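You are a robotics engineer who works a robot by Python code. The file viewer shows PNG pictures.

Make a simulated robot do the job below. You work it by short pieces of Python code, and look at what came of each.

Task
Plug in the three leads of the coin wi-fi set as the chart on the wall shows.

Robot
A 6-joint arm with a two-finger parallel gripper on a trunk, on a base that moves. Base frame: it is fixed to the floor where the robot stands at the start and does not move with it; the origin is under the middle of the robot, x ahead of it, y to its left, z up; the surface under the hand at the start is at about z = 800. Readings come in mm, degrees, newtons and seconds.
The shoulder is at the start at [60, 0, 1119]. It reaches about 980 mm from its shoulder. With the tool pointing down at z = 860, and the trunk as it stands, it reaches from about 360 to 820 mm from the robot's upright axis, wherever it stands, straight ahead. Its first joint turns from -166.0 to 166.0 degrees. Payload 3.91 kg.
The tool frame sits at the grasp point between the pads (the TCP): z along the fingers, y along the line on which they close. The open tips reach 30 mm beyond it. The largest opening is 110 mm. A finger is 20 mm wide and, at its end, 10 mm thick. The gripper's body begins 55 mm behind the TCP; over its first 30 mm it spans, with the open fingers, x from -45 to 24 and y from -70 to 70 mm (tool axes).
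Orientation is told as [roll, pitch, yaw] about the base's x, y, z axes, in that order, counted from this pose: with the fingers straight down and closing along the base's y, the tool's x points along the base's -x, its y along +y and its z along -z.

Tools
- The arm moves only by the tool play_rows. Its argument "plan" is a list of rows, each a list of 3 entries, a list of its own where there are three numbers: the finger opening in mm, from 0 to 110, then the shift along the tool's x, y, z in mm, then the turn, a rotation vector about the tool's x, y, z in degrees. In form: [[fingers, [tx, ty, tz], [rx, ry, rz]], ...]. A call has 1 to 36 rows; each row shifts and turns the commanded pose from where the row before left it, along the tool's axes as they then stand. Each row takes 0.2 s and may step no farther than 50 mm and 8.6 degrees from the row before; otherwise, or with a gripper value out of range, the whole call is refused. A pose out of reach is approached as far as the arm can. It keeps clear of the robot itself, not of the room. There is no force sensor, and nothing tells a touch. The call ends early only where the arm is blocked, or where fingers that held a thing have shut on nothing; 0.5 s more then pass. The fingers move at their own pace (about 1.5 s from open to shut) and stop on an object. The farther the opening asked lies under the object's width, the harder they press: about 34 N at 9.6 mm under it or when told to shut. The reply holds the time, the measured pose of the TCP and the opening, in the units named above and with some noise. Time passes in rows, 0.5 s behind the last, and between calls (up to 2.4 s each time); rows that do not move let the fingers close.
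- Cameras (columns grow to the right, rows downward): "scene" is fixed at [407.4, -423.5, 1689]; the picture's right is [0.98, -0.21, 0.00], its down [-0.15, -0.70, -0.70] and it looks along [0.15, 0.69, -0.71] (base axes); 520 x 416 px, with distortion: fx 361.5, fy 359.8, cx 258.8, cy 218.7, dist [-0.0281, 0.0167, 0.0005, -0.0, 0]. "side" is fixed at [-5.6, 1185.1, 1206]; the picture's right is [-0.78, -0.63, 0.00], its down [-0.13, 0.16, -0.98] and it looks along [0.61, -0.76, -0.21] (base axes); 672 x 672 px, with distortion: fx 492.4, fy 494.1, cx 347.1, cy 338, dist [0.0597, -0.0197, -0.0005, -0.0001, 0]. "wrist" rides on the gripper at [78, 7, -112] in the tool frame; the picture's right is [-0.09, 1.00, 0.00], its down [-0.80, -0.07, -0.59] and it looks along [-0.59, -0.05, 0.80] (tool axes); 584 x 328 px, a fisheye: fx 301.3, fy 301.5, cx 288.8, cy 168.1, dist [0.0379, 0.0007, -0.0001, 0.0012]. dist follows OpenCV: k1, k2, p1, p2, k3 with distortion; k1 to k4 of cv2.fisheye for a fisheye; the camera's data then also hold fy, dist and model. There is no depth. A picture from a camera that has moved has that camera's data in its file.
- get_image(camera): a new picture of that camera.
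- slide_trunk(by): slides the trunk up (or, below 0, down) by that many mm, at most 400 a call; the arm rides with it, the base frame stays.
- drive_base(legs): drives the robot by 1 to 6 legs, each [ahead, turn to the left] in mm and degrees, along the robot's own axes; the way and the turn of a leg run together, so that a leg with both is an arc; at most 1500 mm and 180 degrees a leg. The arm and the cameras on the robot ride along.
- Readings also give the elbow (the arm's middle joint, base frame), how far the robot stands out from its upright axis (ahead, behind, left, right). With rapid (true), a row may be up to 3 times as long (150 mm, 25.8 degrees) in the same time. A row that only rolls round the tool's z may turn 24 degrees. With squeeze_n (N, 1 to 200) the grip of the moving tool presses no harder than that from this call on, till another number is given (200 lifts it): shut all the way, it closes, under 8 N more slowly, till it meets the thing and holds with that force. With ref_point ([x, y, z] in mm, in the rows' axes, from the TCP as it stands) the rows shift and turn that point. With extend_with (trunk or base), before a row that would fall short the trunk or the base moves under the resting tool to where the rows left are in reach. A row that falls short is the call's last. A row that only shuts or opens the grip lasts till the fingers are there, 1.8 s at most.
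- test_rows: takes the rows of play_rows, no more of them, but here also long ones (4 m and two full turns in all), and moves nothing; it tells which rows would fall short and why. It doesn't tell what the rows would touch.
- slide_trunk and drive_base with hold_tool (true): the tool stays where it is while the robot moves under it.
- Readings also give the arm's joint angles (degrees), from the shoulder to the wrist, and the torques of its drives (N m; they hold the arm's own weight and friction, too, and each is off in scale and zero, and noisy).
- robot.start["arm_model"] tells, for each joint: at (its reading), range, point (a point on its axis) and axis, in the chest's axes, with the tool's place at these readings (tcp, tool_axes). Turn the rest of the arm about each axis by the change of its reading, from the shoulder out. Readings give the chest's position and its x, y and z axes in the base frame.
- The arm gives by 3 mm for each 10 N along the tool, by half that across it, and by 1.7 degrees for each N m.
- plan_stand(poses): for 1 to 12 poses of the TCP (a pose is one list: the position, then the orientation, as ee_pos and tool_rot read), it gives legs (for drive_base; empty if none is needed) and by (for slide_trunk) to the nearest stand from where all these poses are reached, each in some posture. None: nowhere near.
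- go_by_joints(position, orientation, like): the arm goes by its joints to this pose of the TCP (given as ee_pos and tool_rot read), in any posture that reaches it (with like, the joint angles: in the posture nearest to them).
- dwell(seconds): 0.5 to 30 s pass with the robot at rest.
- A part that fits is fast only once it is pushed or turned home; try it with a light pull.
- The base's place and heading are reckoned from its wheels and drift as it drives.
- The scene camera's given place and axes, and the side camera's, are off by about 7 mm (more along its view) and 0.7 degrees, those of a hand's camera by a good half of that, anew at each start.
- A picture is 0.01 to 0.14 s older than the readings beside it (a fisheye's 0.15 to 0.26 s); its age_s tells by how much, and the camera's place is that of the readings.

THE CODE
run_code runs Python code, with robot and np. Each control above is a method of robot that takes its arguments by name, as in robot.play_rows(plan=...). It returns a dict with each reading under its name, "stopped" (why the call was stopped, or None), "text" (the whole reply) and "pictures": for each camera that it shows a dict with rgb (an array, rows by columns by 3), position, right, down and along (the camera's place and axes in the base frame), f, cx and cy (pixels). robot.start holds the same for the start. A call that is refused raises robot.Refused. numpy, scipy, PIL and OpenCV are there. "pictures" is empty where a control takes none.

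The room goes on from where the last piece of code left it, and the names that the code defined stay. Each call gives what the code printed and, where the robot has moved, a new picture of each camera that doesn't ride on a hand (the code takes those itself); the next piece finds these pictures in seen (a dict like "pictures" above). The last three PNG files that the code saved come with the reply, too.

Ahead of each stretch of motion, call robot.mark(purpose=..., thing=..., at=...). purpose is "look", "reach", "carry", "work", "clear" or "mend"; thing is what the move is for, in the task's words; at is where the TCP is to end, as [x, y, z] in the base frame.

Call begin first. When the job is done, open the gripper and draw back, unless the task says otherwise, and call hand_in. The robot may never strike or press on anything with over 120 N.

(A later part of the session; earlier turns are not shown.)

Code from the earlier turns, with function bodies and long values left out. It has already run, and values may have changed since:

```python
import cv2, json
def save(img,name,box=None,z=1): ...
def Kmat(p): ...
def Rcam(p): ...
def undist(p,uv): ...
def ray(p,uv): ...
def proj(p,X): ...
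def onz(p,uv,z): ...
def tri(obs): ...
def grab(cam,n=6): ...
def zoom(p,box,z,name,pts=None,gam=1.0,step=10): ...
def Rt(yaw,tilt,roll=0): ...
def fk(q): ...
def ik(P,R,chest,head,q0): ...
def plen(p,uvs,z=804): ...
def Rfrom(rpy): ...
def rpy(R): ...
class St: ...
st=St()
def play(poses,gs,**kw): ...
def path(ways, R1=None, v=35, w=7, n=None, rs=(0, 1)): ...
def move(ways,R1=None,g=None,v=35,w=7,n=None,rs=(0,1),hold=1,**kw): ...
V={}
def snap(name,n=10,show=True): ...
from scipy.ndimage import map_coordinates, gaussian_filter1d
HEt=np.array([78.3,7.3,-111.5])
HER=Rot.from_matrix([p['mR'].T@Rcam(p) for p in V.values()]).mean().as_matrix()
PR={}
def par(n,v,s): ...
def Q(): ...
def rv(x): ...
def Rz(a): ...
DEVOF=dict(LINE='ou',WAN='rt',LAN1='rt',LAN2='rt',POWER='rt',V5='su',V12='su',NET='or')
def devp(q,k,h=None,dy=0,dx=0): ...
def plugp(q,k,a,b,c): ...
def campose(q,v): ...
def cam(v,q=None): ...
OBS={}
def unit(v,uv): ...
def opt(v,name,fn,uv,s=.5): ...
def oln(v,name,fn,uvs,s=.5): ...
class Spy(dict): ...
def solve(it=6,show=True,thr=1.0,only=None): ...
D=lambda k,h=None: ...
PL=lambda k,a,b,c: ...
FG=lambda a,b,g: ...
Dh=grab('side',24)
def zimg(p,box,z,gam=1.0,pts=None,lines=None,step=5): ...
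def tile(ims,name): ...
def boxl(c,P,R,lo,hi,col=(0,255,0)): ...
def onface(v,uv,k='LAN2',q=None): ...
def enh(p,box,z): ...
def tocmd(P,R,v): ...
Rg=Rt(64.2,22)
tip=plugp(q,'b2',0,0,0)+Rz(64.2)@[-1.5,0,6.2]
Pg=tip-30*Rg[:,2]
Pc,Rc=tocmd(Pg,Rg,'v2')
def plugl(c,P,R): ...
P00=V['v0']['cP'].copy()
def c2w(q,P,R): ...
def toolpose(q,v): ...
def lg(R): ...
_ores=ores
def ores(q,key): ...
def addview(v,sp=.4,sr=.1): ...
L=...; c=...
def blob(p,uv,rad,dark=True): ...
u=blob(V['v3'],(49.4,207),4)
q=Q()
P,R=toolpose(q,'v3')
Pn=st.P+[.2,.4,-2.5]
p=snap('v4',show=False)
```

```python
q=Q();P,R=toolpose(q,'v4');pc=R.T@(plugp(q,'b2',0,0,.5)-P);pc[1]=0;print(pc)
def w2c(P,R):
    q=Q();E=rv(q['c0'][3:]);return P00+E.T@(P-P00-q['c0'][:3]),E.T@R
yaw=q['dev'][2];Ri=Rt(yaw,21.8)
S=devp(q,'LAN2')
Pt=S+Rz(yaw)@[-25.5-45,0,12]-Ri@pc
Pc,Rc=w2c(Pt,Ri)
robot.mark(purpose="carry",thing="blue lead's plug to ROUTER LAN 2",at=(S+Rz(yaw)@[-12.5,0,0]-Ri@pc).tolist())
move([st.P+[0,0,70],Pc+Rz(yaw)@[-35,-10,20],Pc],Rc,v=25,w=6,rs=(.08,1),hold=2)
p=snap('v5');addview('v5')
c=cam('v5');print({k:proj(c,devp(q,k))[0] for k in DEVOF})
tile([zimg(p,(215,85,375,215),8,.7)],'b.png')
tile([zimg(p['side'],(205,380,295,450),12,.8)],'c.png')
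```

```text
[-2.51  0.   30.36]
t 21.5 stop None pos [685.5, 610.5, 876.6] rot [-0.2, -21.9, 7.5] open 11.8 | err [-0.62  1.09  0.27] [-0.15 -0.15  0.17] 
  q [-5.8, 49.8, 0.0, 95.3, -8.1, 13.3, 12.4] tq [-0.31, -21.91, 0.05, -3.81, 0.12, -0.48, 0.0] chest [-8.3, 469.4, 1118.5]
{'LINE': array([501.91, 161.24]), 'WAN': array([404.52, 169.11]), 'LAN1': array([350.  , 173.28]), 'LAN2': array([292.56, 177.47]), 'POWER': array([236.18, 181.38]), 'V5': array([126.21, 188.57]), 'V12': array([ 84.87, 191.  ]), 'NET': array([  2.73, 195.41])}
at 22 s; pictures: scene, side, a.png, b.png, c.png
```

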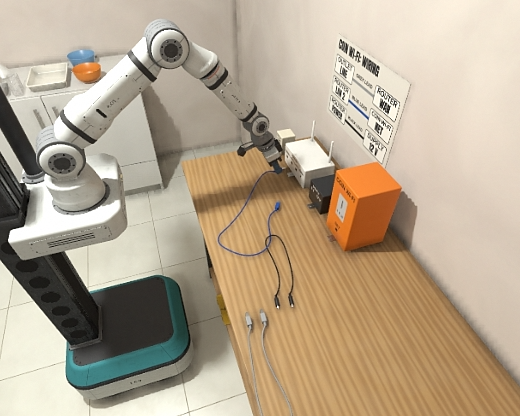

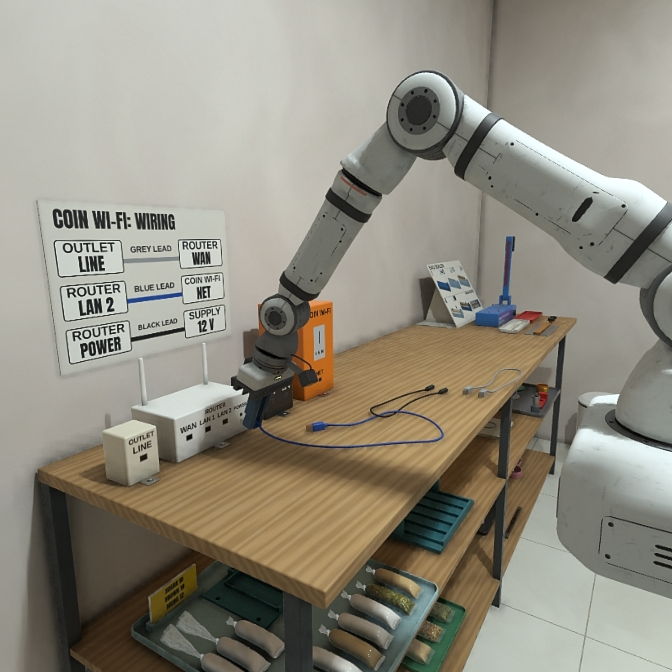

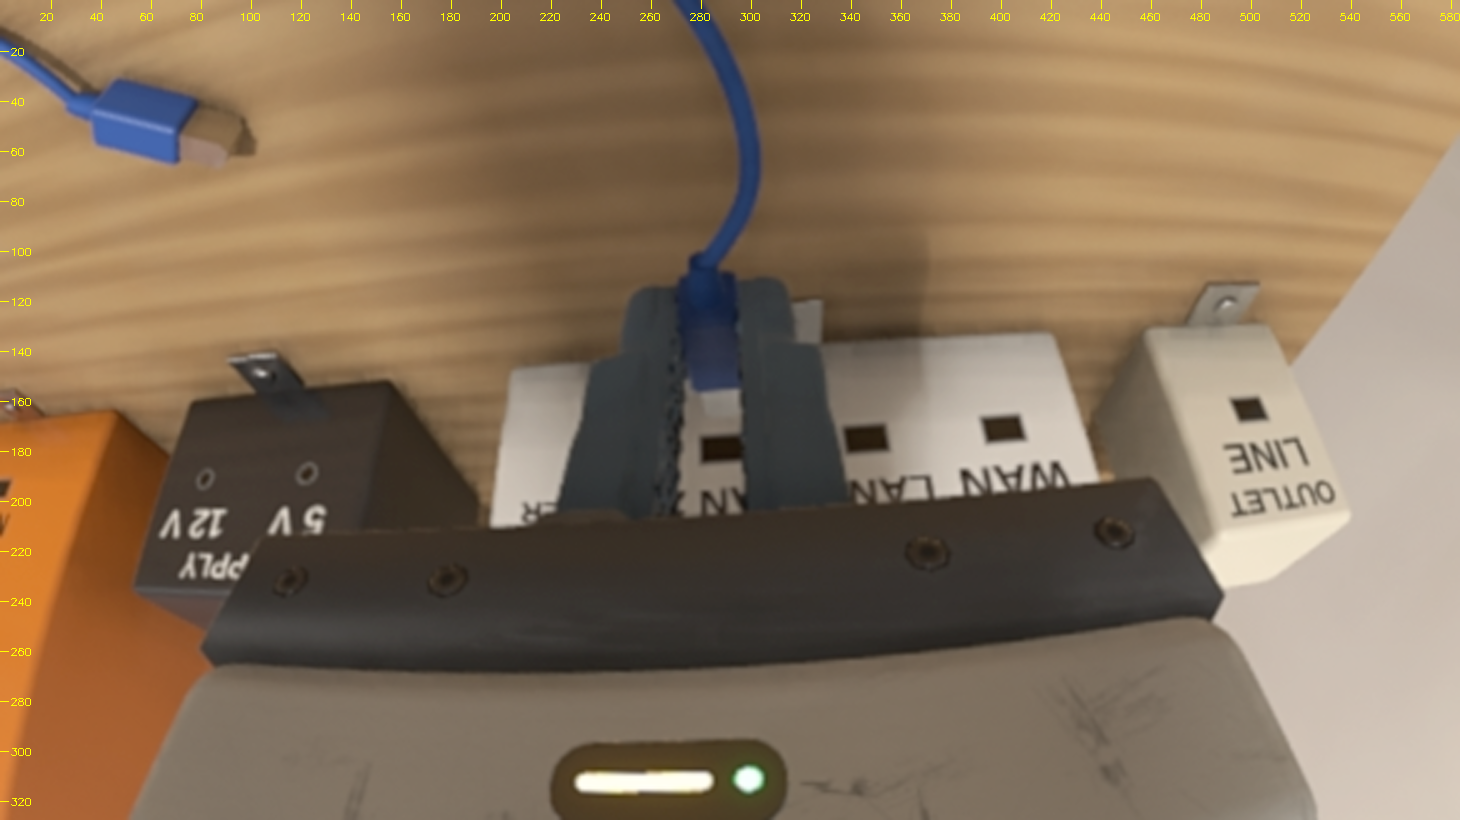

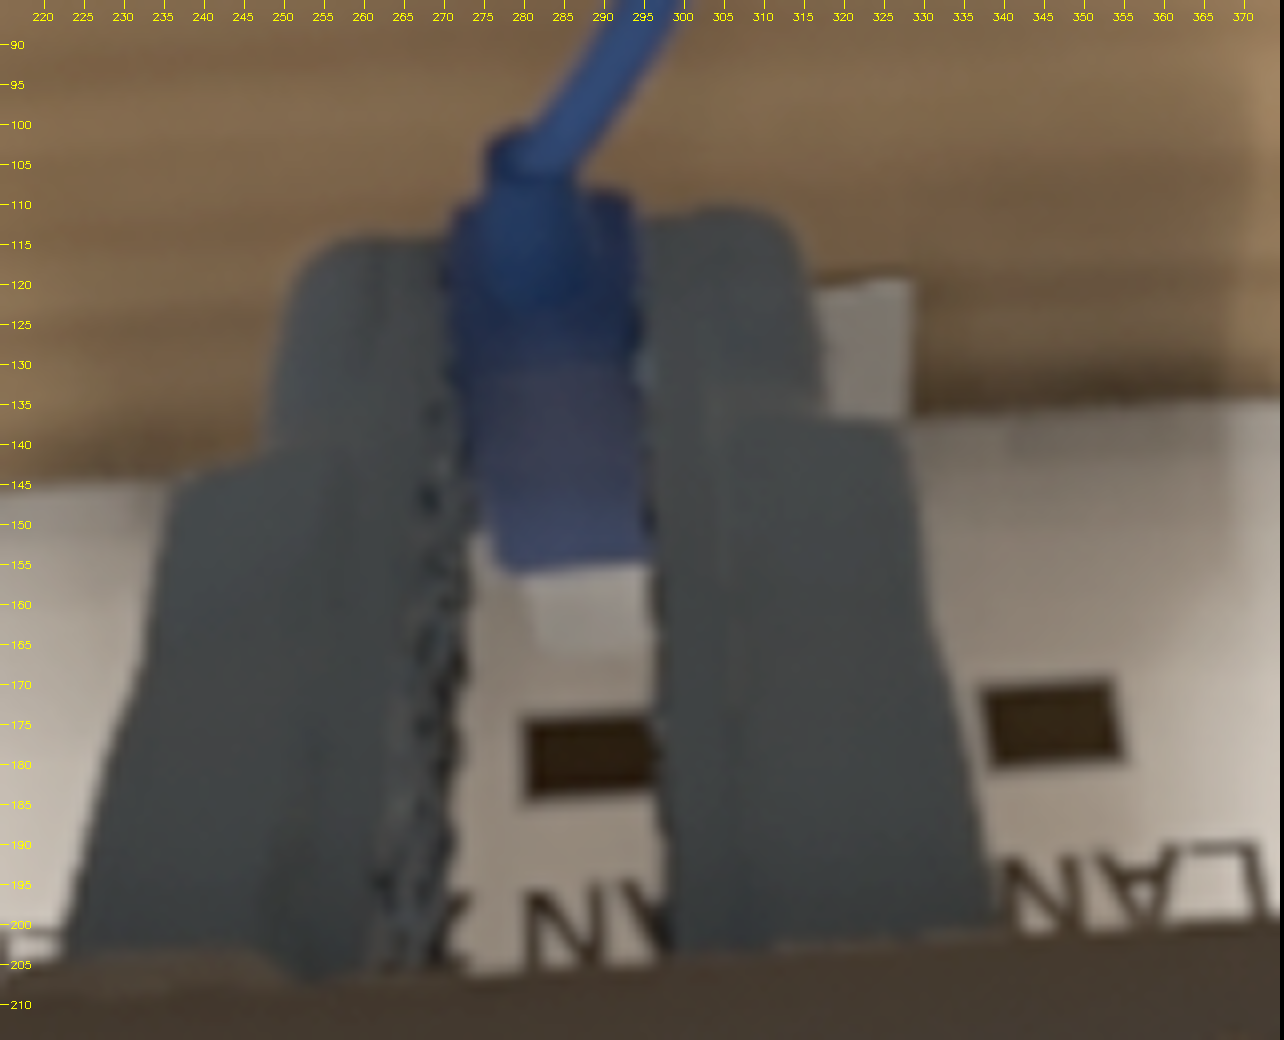

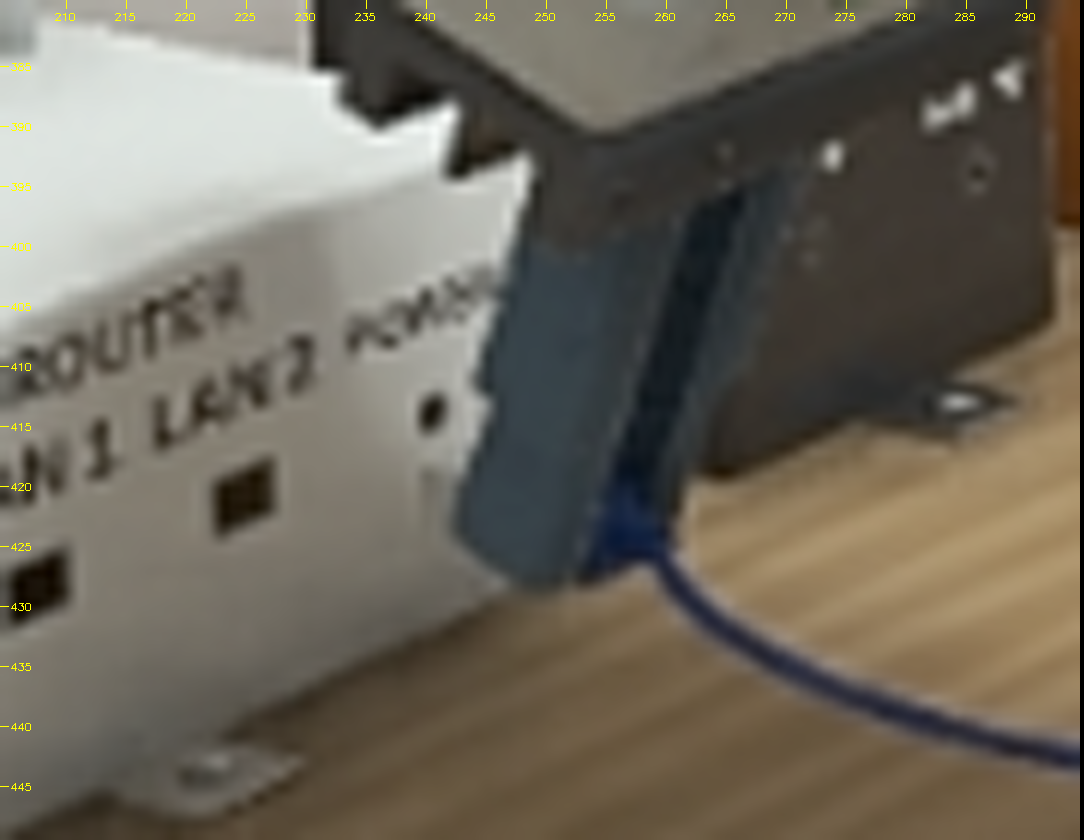

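```python
p=V['v5']
for k,uv,rad in [('LINE',(499,163),11),('WAN',(401,171),13),('V5',(122.5,188.7),3.6),('V12',(81.5,191),3.2)]:
    u=blob(p,uv,rad);print(k,u);opt('v5',k,D(k),u,.25)
opt('v5','LAN1',D('LAN1'),(346.1,174.9),.3)
for v,k,rad in [('v1','NET',7),('v1','POWER',4),('v1','LAN2',6),('v2','V12',3.8),('v2','V5',3.6)]:
    u=blob(V[v],OBS[(v,k)][4],rad);print(v,k,u-OBS[(v,k)][4]);opt(v,k,D(k),u,.25)
for k,rad in [('LINE',6),('WAN',5),('LAN1',4.6),('LAN2',4.4),('POWER',3),('NET',3.4)]:
    u=blob(Dh,OBS[('side',k)][4],rad);print(k,u-OBS[('side',k)][4]);opt('side',k,D(k),u,.2)
for a,b,c_,x,y in [(-1,1,0,220.6,115.2),(-1,-1,1,195.8,134.8),(-1,1,1,217.8,132.6),(1,-1,1,209.3,161.6),(1,1,1,228.5,159.8)]: opt('v4',('b1',a,b,c_),PL('b1',a,b,c_),(x,y),.6)
solve(only=['he','z0','dev','hs','plug'])
tile([zimg(p,(20,20,110,75),14,.8)],'b.png')
tile([zimg(p,(380,105,550,240),8,.8,step=10)],'c.png')
```

```text
LINE [499.17 163.28]
WAN [400.74 171.04]
V5 [122.35 189.05]
V12 [ 81.47 191.12]
v1 NET [-0.06  0.12]
v1 POWER [0.04 0.06]
v1 LAN2 [-0.02  0.19]
v2 V12 [-0.09  0.17]
v2 V5 [0.01 0.21]
LINE [-0.28  0.18]
WAN [-0.27  0.3 ]
LAN1 [-0.09  0.14]
LAN2 [-0.03 -0.1 ]
POWER [-0.1  -0.01]
NET [0.08 0.  ]
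he [ 0.33  2.2  -3.84 -0.11  0.34  0.12] +- [0.42 0.36 0.67 0.1  0.09 0.11]
z0 [801.7] +- [0.62]
dev [767.41 617.28   7.07] +- [0.72 0.73 0.21]
hs [37.64] +- [0.34]
plug [24.93 11.92 12.52] +- [0.28 0.16 0.23]
  res ('v1', 'suR') [-0.07 -1.01]
  res ('v3', ('b2', -1, -1, 1)) [-0.31 -1.02]
at 22 s; pictures: b.png, c.png
```

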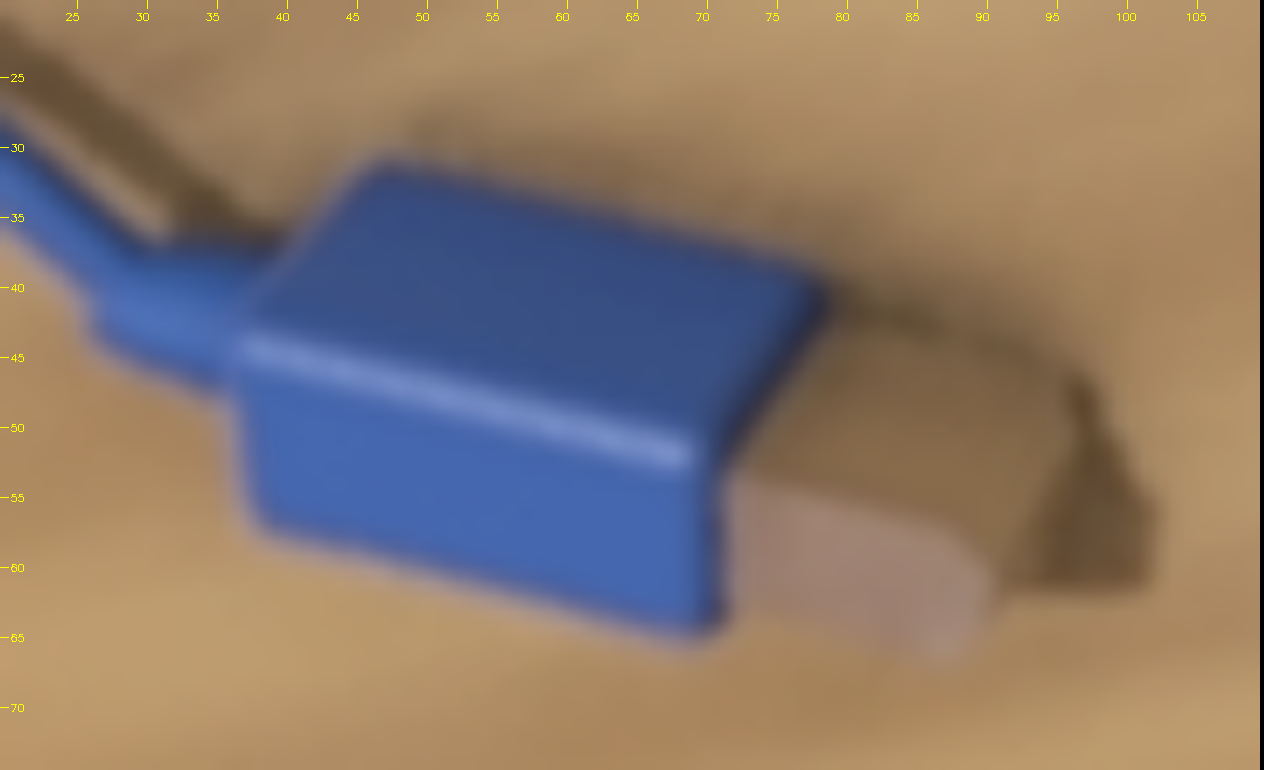

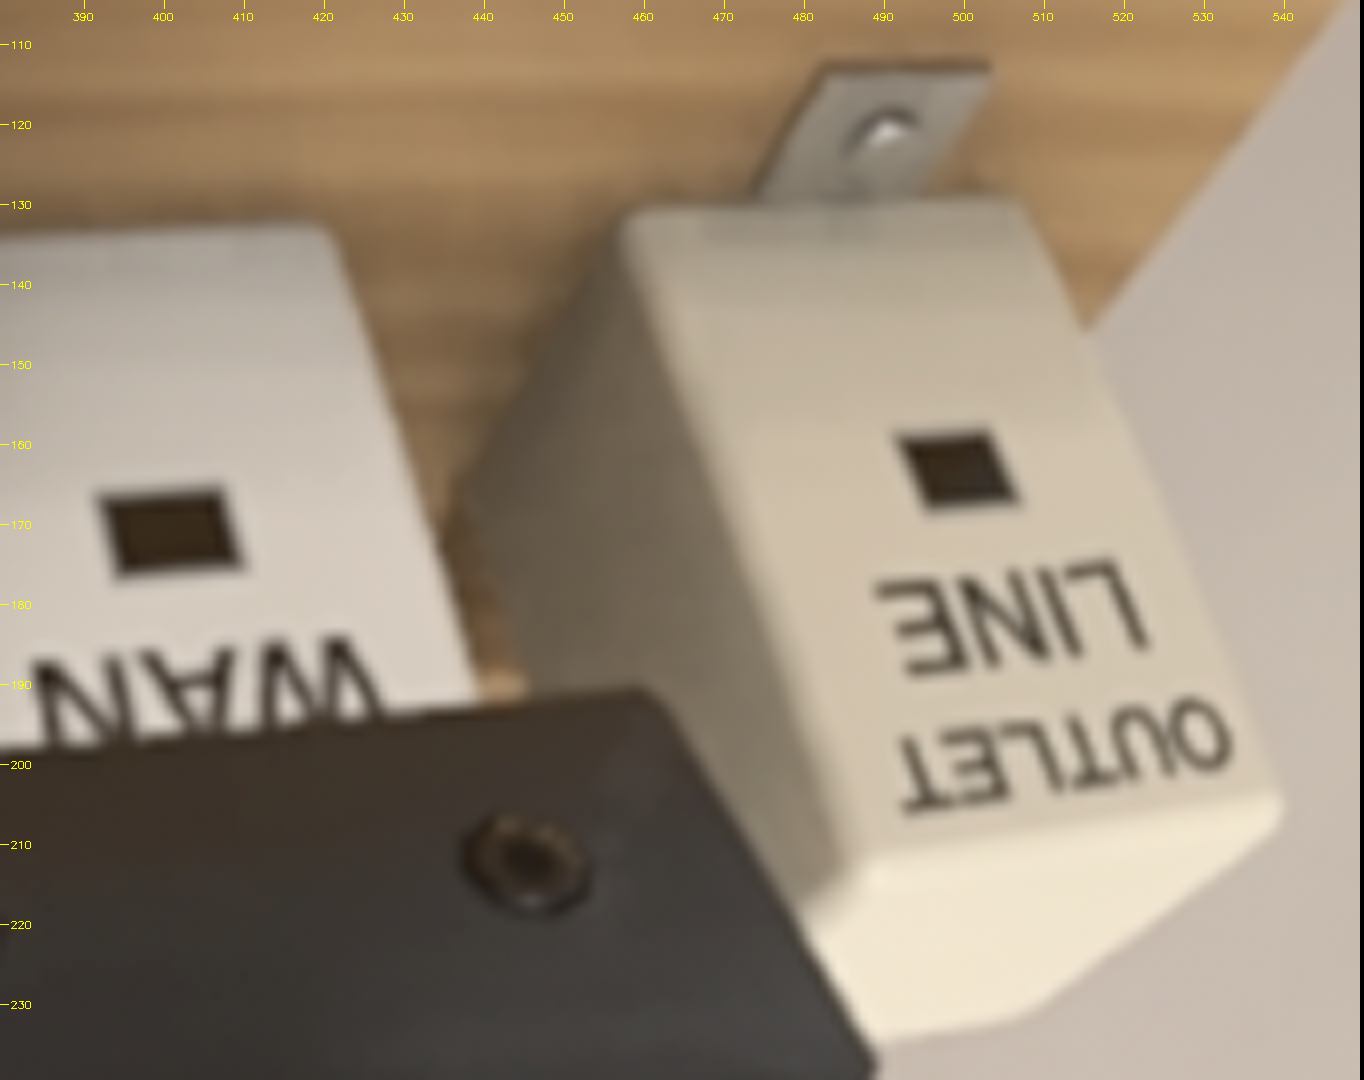

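```python
par('rp',1.2,.3);par('rb',2.5,.5);par('sock',[13.6,10],1);par('nose',[14,8,11.7],[2,.3,.5]);par('ch',1.2,.4)
PR['plug'][1][:]=[26,12,13.7];PR['plug'][2][:]=[1,.15,1]
def ores(q,key):
    o=OBS[key]
    if o[0]=='g': return o[1](q)
    if o[0]=='c':
        A,B,r=o[1](q);P,R=campose(q,key[0]);d=o[2]@R.T;u=(B-A)/np.linalg.norm(B-A)
        n=np.cross(d,u);n/=np.linalg.norm(n,axis=1)[:,None]
        return (n@(A-P)-r)*o[5]/np.linalg.norm((A+B)/2-P)
    return _ores(q,key)
def findedge(img,u,n,t,rng,pol=0,lum=False):
    s=np.arange(-rng-1,rng+1.01,.25);prof=0
    for k in(-1,0,1):
        X=u[None]+s[:,None]*n+k*t;prof=prof+np.array([map_coordinates(img[...,c].astype(float),[X[:,1],X[:,0]],order=1,mode='nearest') for c in range(3)])/3
    g=gaussian_filter1d(prof,2.5,axis=1,order=1,mode='nearest')*4;L=np.array([.3,.59,.11])@g
    m=np.maximum(L*pol,0) if pol else (np.abs(L) if lum else np.linalg.norm(g,axis=0)/1.7)
    i=np.argmax(m[4:-4])+4
    if i<=4 or i>=len(s)-5 or m[i]<2.0: return None
    w=np.maximum(m-.6*m[i],0)*(np.abs(s-s[i])<1.6);return u+n*(w@s/w.sum())
def oedge(v,name,fn,out=None,t=(.15,.85),N=5,rng=2.5,s=.6,pol=0,lum=False,img=None):
    # fn->A,B,r : axis of a rounded edge; out: rough outward direction
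    q=Q();c=cam(v);A,B,r=fn(q);u=(B-A)/np.linalg.norm(B-A);n=np.cross(A-c['position'],u);n/=np.linalg.norm(n)
    sg=1 if out is None or n@out>0 else -1
    U=[];img=c['rgb'] if img is None else img
    for tt in np.linspace(*t,N):
        X=A+tt*(B-A)+sg*r*n;a,b,o=proj(c,[X,X+u*.1,X+sg*n*.1]);tv=(b-a)/np.linalg.norm(b-a);nv=np.array([-tv[1],tv[0]]);nv*=np.sign(nv@(o-a))
        if not(2<a[0]<img.shape[1]-3 and 2<a[1]<img.shape[0]-3): continue
        e=findedge(img,a,nv,tv,rng,pol,lum)
        if e is not None:U.append(e)
    OBS.pop((v,name),None)
    if U:
        d,f=unit(v,U)
        def g(q):
            A,B,r=fn(q);return A,B,-sg*r
        OBS[(v,name)]=('c',g,d,s,np.array(U),f)
def tabpose(k): return lambda q:(np.array([q[k][0],q[k][1],q['z0'][0]+q['plug'][2]/2]),Rz(q[k][2]))
def pedge(v,k,pose,e,**kw):
    # e like (0,1,-1): 0 marks the running axis
    e=np.array(e);ax=(e==0)*1
    def fn(q):
        P,R=pose(q);r=q['rp'][0];h=q['plug']/2-r;return P+R@((e-ax)*h),P+R@((e+ax)*h),r
    oedge(v,(k,tuple(e.tolist())),fn,pose(Q())[1]@e,**kw)
def nedge(v,k,pose,e,**kw):
    e=np.array(e);ax=(e==0)*1
    def fn(q):
        P,R=pose(q);r=q['ch'][0] if e[0] else .2;h=q['nose']/2-r;o=np.array([q['plug'][0]/2+q['nose'][0]/2,0,0]);return P+R@(o+(e-ax)*h),P+R@(o+(e+ax)*h),r
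    oedge(v,(k,'n',tuple(e.tolist())),fn,pose(Q())[1]@e,**kw)
def sockedges(v,k,which='LRTB',s=.45,t=(.25,.75),rng=2.5):
    for w in which:
        a,b={'L':((1,-1),(1,1)),'R':((-1,-1),(-1,1)),'T':((-1,1),(1,1)),'B':((-1,-1),(1,-1))}[w]
        def fn(q,a=a,b=b):
            W,H=q['sock']/2;h=q['hs'][0];return devp(q,k,h+a[1]*H,a[0]*W),devp(q,k,h+b[1]*H,b[0]*W),0
        oedge(v,(k,w),fn,Rz(7)@np.r_[0,np.add(a,b)],t=t if w in 'TB' else (.3,.7),N=3,pol=1,s=s,rng=rng)
def bottom(v,d,t,nm='',**kw):
    def fn(q):
        r=q['rb'][0];return devp(q,d+'R',r,0,r),devp(q,d+'L',r,0,r),r
    oedge(v,(d,'bot',nm),fn,np.array([-1,0,-1]),t=t,lum=True,**kw)
def vert(v,k,h,**kw):
    sg=1 if k[2]=='L' else -1
    def fn(q):
        r=q['rb'][0];return devp(q,k,h[0],-sg*r,r),devp(q,k,h[1],-sg*r,r),r
    oedge(v,(k,'vert'),fn,np.array([-1,sg,0]),t=(0,1),**kw)
def showobs(v,box,z,gam=.7,lines=None):
    U=[o[4].reshape(-1,2) for k,o in OBS.items() if k[0]==v and o[4] is not None]
    return zimg(cam(v),box,z,gam,pts=np.vstack(U) if U else None,lines=lines,step=10 if z>4 else 20)
opt('v5','rtL',D('rtL',0),(420.5,132),2);opt('v5','ouL',D('ouL',0),(507,129),2);opt('v5','ouR',D('ouR',0),(456,130.5),2)
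par('b1b',Q()['b1'],.5)
for a,b,c_,x,y in [(-1,1,0,46.5,30),(1,1,0,79.5,39),(-1,-1,1,37.5,57),(1,-1,1,71.5,66)]: opt('v5',('b1',a,b,c_),PL('b1',a,b,c_),(x,y),.8)
solve(only=['he','z0','dev','hs','plug'])
def alledges():
    for v in('v2','v3'):
        for e in[(-1,0,-1),(1,0,1),(0,-1,1),(0,1,1)]: pedge(v,'b2',tabpose('b2'),e,**({'t':(.93,.97),'N':1} if e==(-1,0,-1) else {}))
    for v in('v2','v3','v4'):
        pedge(v,'b1',tabpose('b1'),(0,-1,1));pedge(v,'b1',tabpose('b1'),(-1,0,-1),t=(.7,.9),N=2)
    pedge('v4','b1',tabpose('b1'),(1,0,1));pedge('v4','b2',tabpose('b2'),(1,0,1))
    for k in('b1','b2'):
        for e in[(1,0,1),(0,-1,1)]: pedge('v1',k,tabpose(k),e,N=3,rng=1.75)
        nedge('v1',k,tabpose(k),(1,0,1),N=1,t=(.5,.5),rng=2)
    for e in[(0,1,-1),(0,-1,1),(-1,0,1)]: pedge('v5','b1',tabpose('b1'),e)
    pedge('v5','b1',tabpose('b1'),(-1,1,0),t=(.1,.4),N=2)
    for v,k in[('v2','b2'),('v3','b2'),('v4','b1')]: nedge(v,k,tabpose(k),(1,0,1),N=3,t=(.3,.7),rng=3)
    nedge('v5','b1',tabpose('b1'),(1,0,1),N=2,t=(.4,.6));nedge('v5','b1',tabpose('b1'),(0,1,1),t=(.2,.7),N=3);nedge('v5','b1',tabpose('b1'),(0,-1,1),t=(.3,.7),N=3)
    for k in('LINE','WAN','LAN1'): sockedges('v5',k)
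    sockedges('v5','LAN2','RTB',t=(.2,.65))
    bottom('v5','rt',(.04,.13),'a',N=3);bottom('v5','rt',(.6,.95),'b');bottom('v5','ou',(.12,.25),'a',N=2);bottom('v5','ou',(.78,.9),'b',N=2)
    for v in('v2','v3','v4','v5'): bottom(v,'su',(.08,.3),'a',N=3);bottom(v,'su',(.72,.92),'b',N=3)
    bottom('v1','rt',(.04,.4),N=4);bottom('v1','su',(.08,.3),N=2)
    vert('v5','rtL',(8,45));vert('v5','ouL',(22,65));vert('v5','rtR',(8,50),lum=True);vert('v5','suR',(25,65))
alledges()
for k in list(OBS):
    if OBS[k][0]=='p' and k[0][0]=='v' and (isinstance(k[1],tuple) or k[1][-1] in 'RL' and k[1]!='POWER'):
        o=list(OBS[k]);o[3]=3;OBS[k]=tuple(o)
solve(show=False);alledges();solve(thr=1.6)
tile([showobs('v5',(0,10,560,240),3)],'a.png');tile([showobs('v3',(185,85,315,185),6),showobs('v4',(185,85,315,185),6)],'b.png')
```

```text
he [ 0.31  2.   -4.14 -0.19  0.4   0.13] +- [0.4  0.35 0.63 0.09 0.09 0.1 ]
z0 [800.78] +- [0.55]
dev [767.72 617.73   7.02] +- [0.72 0.7  0.21]
hs [38.25] +- [0.27]
plug [25.22 12.02 12.54] +- [0.24 0.11 0.22]
  res ('v1', 'suR') [-0.15 -1.32]
  res ('v3', ('b2', -1, -1, 1)) [-0.32 -1.21]
  res ('v3', ('b2', -1, 1, 1)) [-0.15 -1.17]
  res ('v5', 'ouL') [ 0.01 -1.08]
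  res ('v5', ('b1', -1, 1, 0)) [-1.05  0.52]
he [ 0.43  2.06 -4.09 -0.15  0.35  0.1 ] +- [0.39 0.32 0.61 0.08 0.08 0.1 ]
side [12.65 -3.19 -3.86  0.32 -0.01 -0.15] +- [5.97 3.13 4.43 0.14 0.31 0.24]
scene [-0.89  0.37 -1.7  -0.2  -0.15  0.26] +- [8.25 5.5  6.25 0.25 0.43 0.27]
z0 [800.43] +- [0.51]
dev [767.72 617.7    7.03] +- [0.64 0.46 0.18]
hs [38.69] +- [0.21]
yLINE [182.37] +- [0.71]
yWAN [88.14] +- [0.36]
yLAN1 [44.26] +- [0.26]
yPOWER [-43.55] +- [0.43]
yV5 [-143.65] +- [0.43]
yV12 [-191.48] +- [0.47]
yNET [-326.96] +- [0.74]
yrtR [-72.38] +- [0.38]
yrtL [116.64] +- [0.52]
ysuL [-119.88] +- [2.14]
ysuR [-215.7] +- [0.75]
yorL [-262.89] +- [2.4]
yorR [-390.79] +- [4.39]
youR [151.87] +- [3.29]
youL [211.1] +- [0.93]
dou [0.17] +- [0.33]
dsu [-0.41] +- [0.4]
dor [0.71] +- [0.7]
plug [25.04 12.32 13.75] +- [0.37 0.11 0.34]
b2 [623.98 484.91  63.68] +- [0.37 0.46 0.74]
b1 [659.77 467.65  63.8 ] +- [0.38 0.42 0.63]
fing [9.59 0.81] +- [0.16 0.2 ]
ev0 [ 0.24  0.    0.3   0.09 -0.08  0.02] +- [0.32 0.32 0.31 0.07 0.07 0.07]
ev1 [-0.26 -0.28 -0.3  -0.12 -0.05 -0.09] +- [0.28 0.28 0.29 0.06 0.06 0.07]
ev2 [-0.15  0.17 -0.41  0.09  0.04 -0.04] +- [0.24 0.26 0.25 0.07 0.06 0.07]
ev3 [ 0.17  0.16  0.5  -0.06 -0.09 -0.01] +- [0.24 0.26 0.24 0.07 0.06 0.07]
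c0 [-0.33  0.32 -0.2   0.01 -0.03  0.1 ] +- [0.3  0.31 0.28 0.05 0.05 0.05]
hn [-0.02 -0.04  0.87  0.01 -0.01 -0.  ] +- [0.27 0.27 0.31 0.06 0.06 0.06]
ev4 [-0.08 -0.17 -0.42 -0.13 -0.06 -0.  ] +- [0.31 0.3  0.28 0.09 0.08 0.09]
ev5 [-0.07  0.13  0.02 -0.03  0.06  0.12] +- [0.3  0.31 0.27 0.06 0.07 0.07]
rp [0.87] +- [0.26]
rb [2.99] +- [0.42]
sock [13.13  9.33] +- [0.2  0.17]
nose [13.25  8.02 11.65] +- [0.33 0.26 0.36]
ch [1.34] +- [0.32]
  res ('v2', 'suR') [ 1.8 -0.9]
  res ('v3', 'suR') [ 2.14 -0.53]
at 22 s; pictures: a.png, b.png
```

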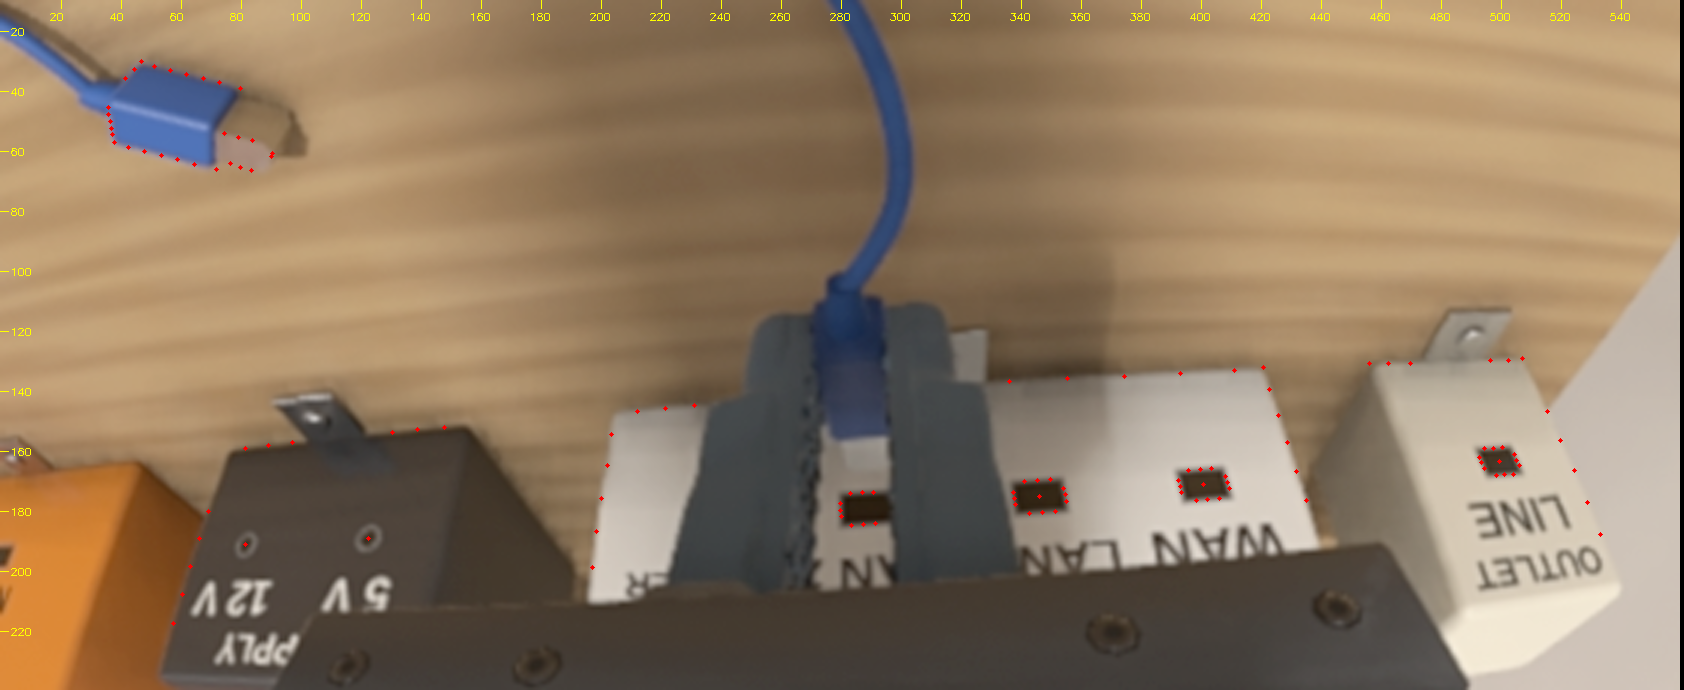

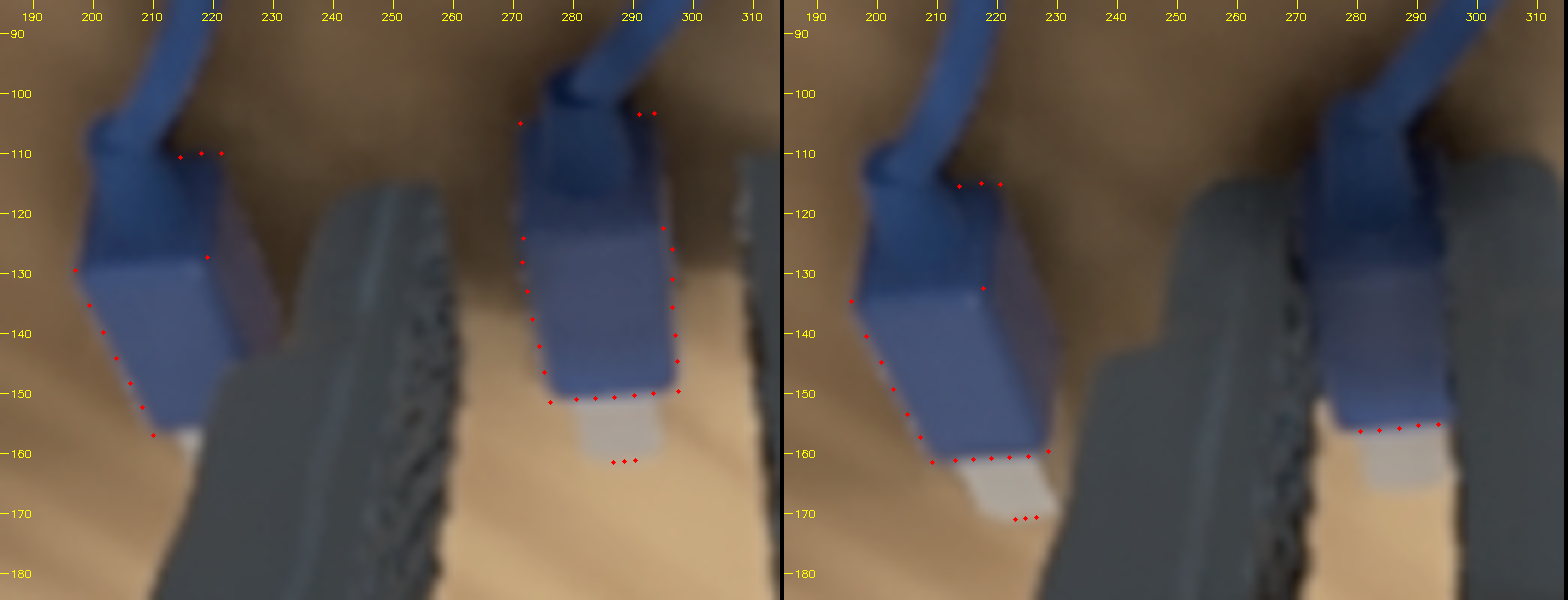

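```python
def handrel(q,k):
    h=q['h'+k];return h[:3],Rt(0,h[3]).T@Rz(h[4])
def handpose(k,v):
    def f(q):
        P,R=toolpose(q,v);t,Rh=handrel(q,k);return P+R@t,R@Rh
    return f
def inhand(k,v,pose):
    q=Q();P,R=toolpose(q,v);X,Rp=pose(q);t=R.T@(X-P);tl=-rpy(R)[1]
    par('h'+k,[t[0],0,t[2],tl,0],[5,.3,5,3,.3])
    def f(q):
        A,Ra=handpose(k,v)(q);B,Rb=pose(q);d=Rb.T@(A-B);return np.array([d[0]/.3,d[2]/.2,np.degrees(Ra[2,0])/.3])/2.5
    OBS[(v,'grasp')]=('g',f,None,1/2.5,None)
def handedges(v,k,nose=True):
    hp=handpose(k,v);pedge(v,k,hp,(1,0,1),t=(.15,.75),N=4)
    pedge(v,k,hp,(-1,0,-1),t=(.9,.9),N=1);pedge(v,k,hp,(0,-1,1),t=(.92,.92),N=1,rng=1.75)
    if nose: nedge(v,k,hp,(1,0,1),N=3,t=(.3,.7))
def relsock(k,v,sk,ln=None):
    q=Q();A,Ra=handpose(k,v)(q);Rd=Rz(q['dev'][2]);ln=q['plug'][0]/2+q['nose'][0] if ln is None else ln
    return Rd.T@(A+Ra[:,0]*ln-devp(q,sk)),lg(Rd.T@Ra)
def aim(k,sk,off,v=None,ln=None):
    q=Q();t,Rh=handrel(q,k);Rd=Rz(q['dev'][2]);ln=q['plug'][0]/2+q['nose'][0] if ln is None else ln
    R=Rd@Rh.T;P=devp(q,sk)+Rd@(np.array(off,float)-[ln,0,0])-R@t
    return w2c(P,R) if v is None else tocmd(P,R,v)
inhand('b2','v4',tabpose('b2'));handedges('v5','b2');solve(it=3,only=['hb2'],thr=2.5)
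print(relsock('b2','v5','LAN2'))
Pc,Rc=aim('b2','LAN2',[-6,0,0],'v5')
move([Pc+Rz(7)@[-15,0,0],Pc],Rc,v=12,hold=2)
p=snap('v6');addview('v6')
def front(v,k,sk,zs=14):
    q=Q();A,Ra=handpose(k,v)(q);c=cam(v);cs=cam('side');cs['rgb']=V[v]['side']['rgb'];u=proj(cs,devp(q,sk))[0].astype(int)
    box=(u[0]-14,u[1]-16,u[0]+30,u[1]+18)
    tile([zimg(c,(255,95,320,205),8,.7),showobs(v,(255,95,320,205),8,.7,lines=plugl(c,A,Ra))],'b.png')
    tile([zimg(cs,box,16,.8),zimg(cs,box,16,.8,lines=plugl(cs,A,Ra))],'c.png')
front('v6','b2','LAN2')
```

```text
hb2 [-1.8   0.15 28.05 21.71  0.03] +- [0.4  0.23 0.65 0.29 0.3 ]
(array([-44.66,   3.23,  11.85]), array([-0.04, -0.03,  0.49]))
t 23.0 stop None pos [722.7, 612.0, 864.2] rot [-0.2, -21.6, 7.1] open 11.8 | err [-2.16  0.77 -0.3 ] [-0.22  0.11  0.25] 
  q [-5.3, 54.8, 0.0, 86.3, -6.2, 17.3, 10.5] tq [-0.58, -22.91, 0.41, -3.93, -0.02, -0.46, 0.06] chest [-8.2, 469.5, 1118.5]
at 23 s; pictures: scene, side, a.png, b.png, c.png
```

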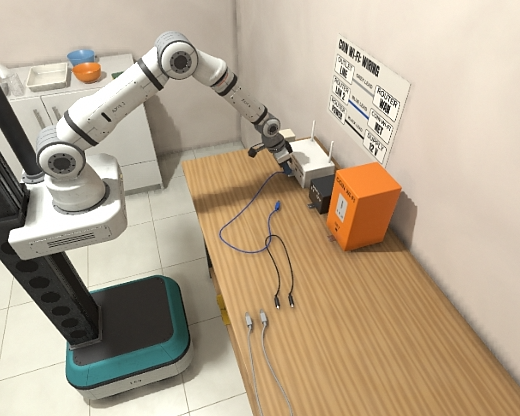

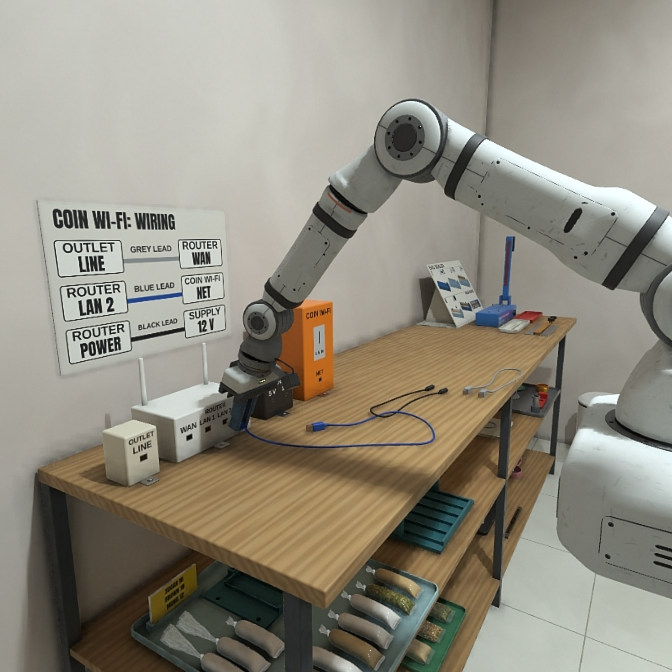

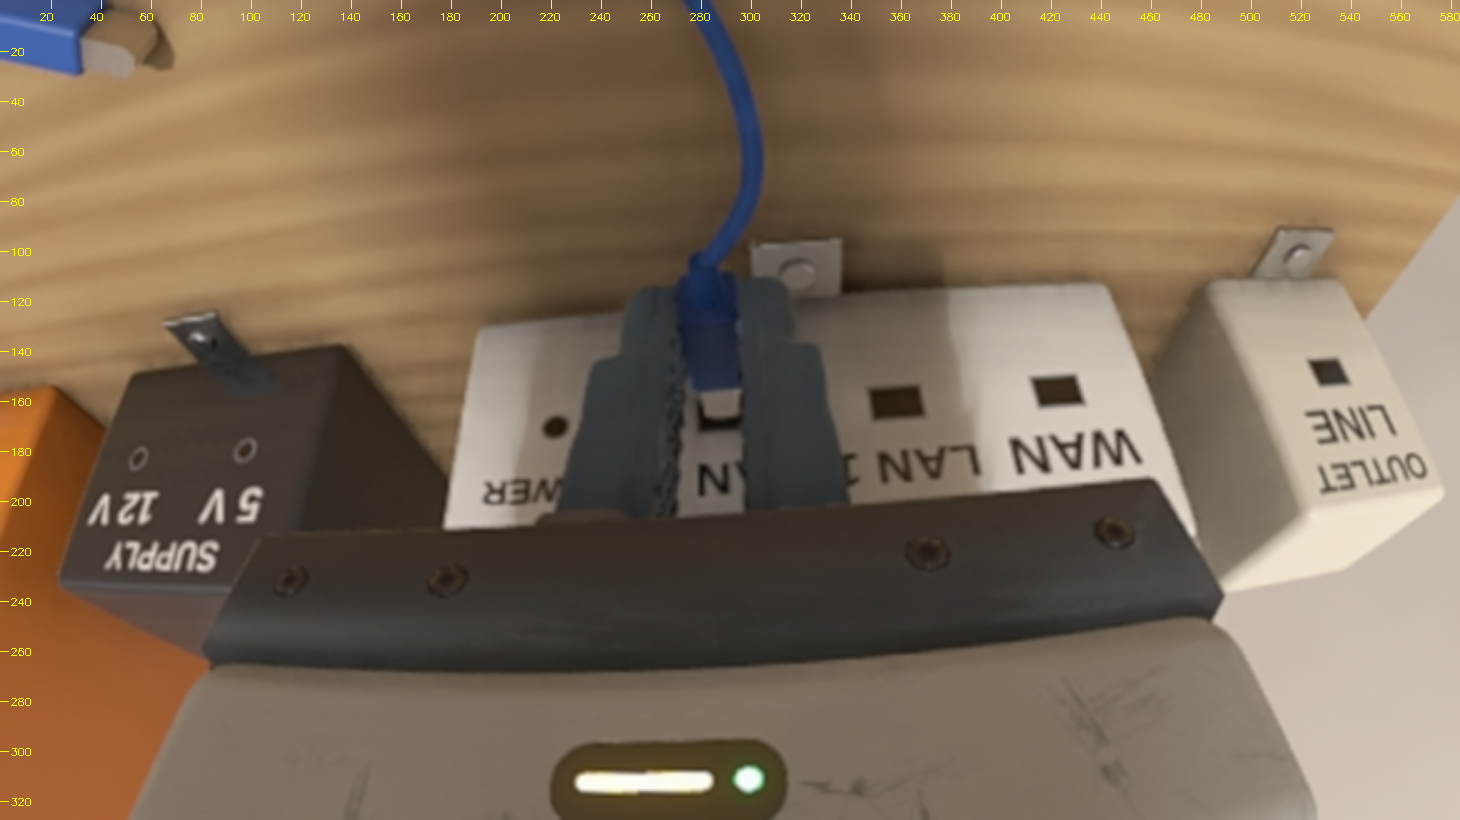

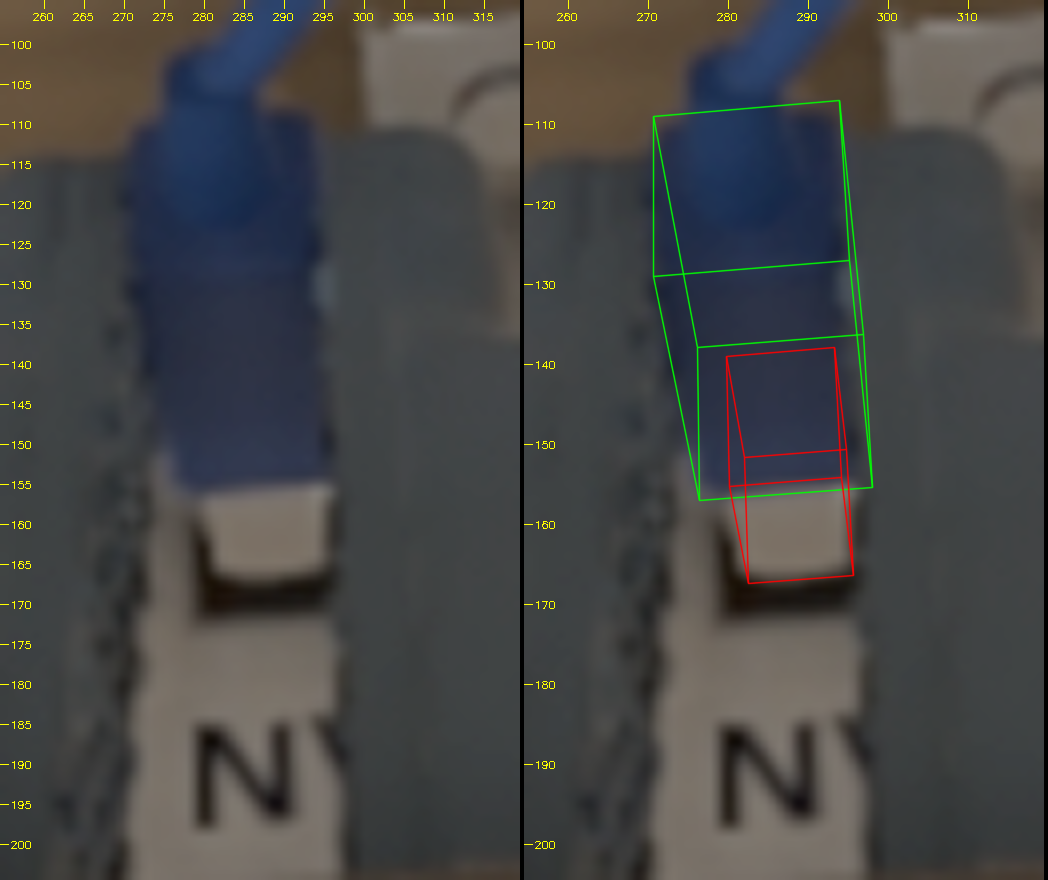

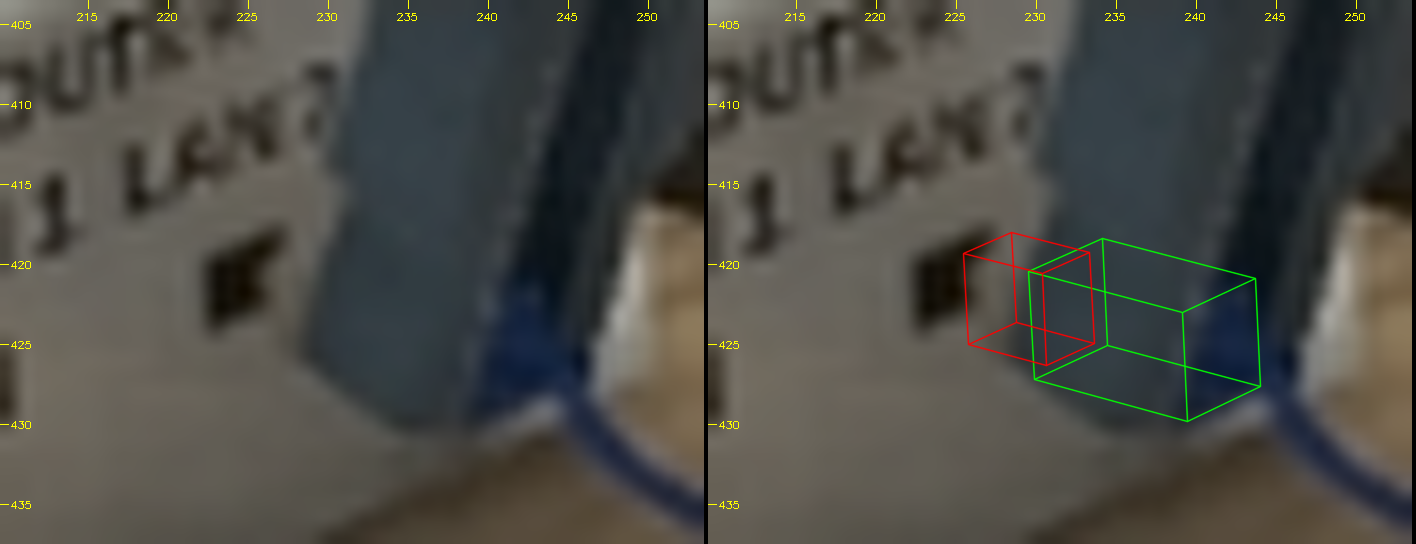

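```python
def sockobs(v,rect=(),rnd=()):
    q=Q();c=cam(v)
    for k in rect: sockedges(v,k,rng=3)
    for k in rnd:
        X=devp(q,k);u=proj(c,X)[0];sc=301/np.linalg.norm(X-c['position'])
        w=blob(c,u,(6 if k=='POWER' else 3.6)*sc);opt(v,k,D(k),w,.25)
v='v6'
sockobs(v,('LINE','WAN','LAN1'),('POWER','V5','V12'));sockedges(v,'LAN2','T',t=(.2,.6))
bottom(v,'rt',(.04,.2),'a',N=3);bottom(v,'rt',(.6,.95),'b');bottom(v,'su',(.08,.3),'a',N=3);bottom(v,'su',(.72,.92),'b',N=3)
vert(v,'rtL',(8,55));vert(v,'ouL',(22,65));vert(v,'rtR',(8,55),lum=True)
handedges(v,'b2');solve(it=4,only=['he','z0','dev','hs','ev6','hb2','plug','nose','sock'],thr=2.2)
print(relsock('b2','v6','LAN2'))
def jac(r,tp):
    qj=np.array(r['joint angles']);Rc=np.array(r['chest axes']).T;a,b=fk(qj);x0=a+b@tp;J=np.zeros((3,7))
    for i in range(7):
        d=qj.copy();d[i]+=.01;a,b=fk(d);J[:,i]=Rc@(a+b@tp-x0)/np.radians(.01)/1000
    return J
def force(r,r0):
    J=jac(r,np.array([-20,0,35.]));w=1/np.array([.3,.4,9,.3,.15,.15,.05])
    F=np.linalg.lstsq((J*w).T,(np.array(r['joint torques'])-r0['joint torques'])*w,rcond=None)[0];return Rz(7).T@F
```

```text
he [ 0.36  1.97 -3.85 -0.18  0.33  0.14] +- [0.36 0.29 0.57 0.07 0.08 0.09]
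z0 [800.49] +- [0.47]
dev [767.62 617.37   6.93] +- [0.54 0.38 0.16]
hs [38.66] +- [0.2]
plug [25.05 12.3  13.68] +- [0.37 0.11 0.33]
sock [13.23  9.35] +- [0.13 0.12]
nose [13.2   8.02 11.66] +- [0.32 0.26 0.36]
hb2 [-1.82  0.23 28.02 21.67  0.05] +- [0.37 0.21 0.61 0.29 0.3 ]
ev6 [-0.31  0.19 -0.41 -0.02  0.04  0.13] +- [0.26 0.25 0.23 0.06 0.07 0.06]
  res ('v3', 'suR') [ 2.23 -0.55]
(array([-6.32,  0.56, -0.59]), array([-0.02, -0.03,  0.14]))
at 23 s; pictures: none, as the robot has not moved
```

```python
r0=st.last
Pc,Rc=aim('b2','LAN2',[2.5,0,0],'v6');P1,_=aim('b2','LAN2',[-5,0,0],'v6')
robot.mark(purpose="work",thing="push the blue plug into ROUTER LAN 2",at=aim('b2','LAN2',[13,0,0],'v6')[0].tolist())
r=move([P1,P1,Pc],Rc,v=3,hold=1)
print('F',force(r,r0))
def rtview(v,sp=1.5,sr=.25):
    addview(v,sp,sr)
    for i in range(2):
        c=cam(v);q=Q()
        for k in('LINE','WAN','LAN1'):
            X=devp(q,k);opt(v,k,D(k),blob(c,proj(c,X)[0],10*301/np.linalg.norm(X-c['position'])),.3)
        sockobs(v,(),('POWER',) if i==0 else ('POWER','V5','V12'));solve(it=2,show=False)
p=snap('v7',show=False);rtview('v7');print(relsock('b2','v7','LAN2'),Q()['ev7'])
front('v7','b2','LAN2')
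```

```text
t 24.1 stop None pos [730.5, 612.1, 865.3] rot [0.1, -21.3, 7.0] open 11.8 | err [-3.19  0.27  0.2 ] [0.01 0.41 0.41] 
  q [-5.1, 55.6, 0.0, 84.2, -5.2, 19.1, 9.3] tq [-0.5, -23.45, 0.43, -6.02, -0.17, -1.69, 0.04] chest [-8.8, 469.4, 1118.5]
F [ 6.16  0.31 -1.75]
(array([ 0.17,  0.02, -0.13]), array([-0.03,  0.35,  0.41])) [-2.32 -0.34 -0.3  -0.1   0.36  0.45]
at 24 s; pictures: scene, side, b.png, c.png
```

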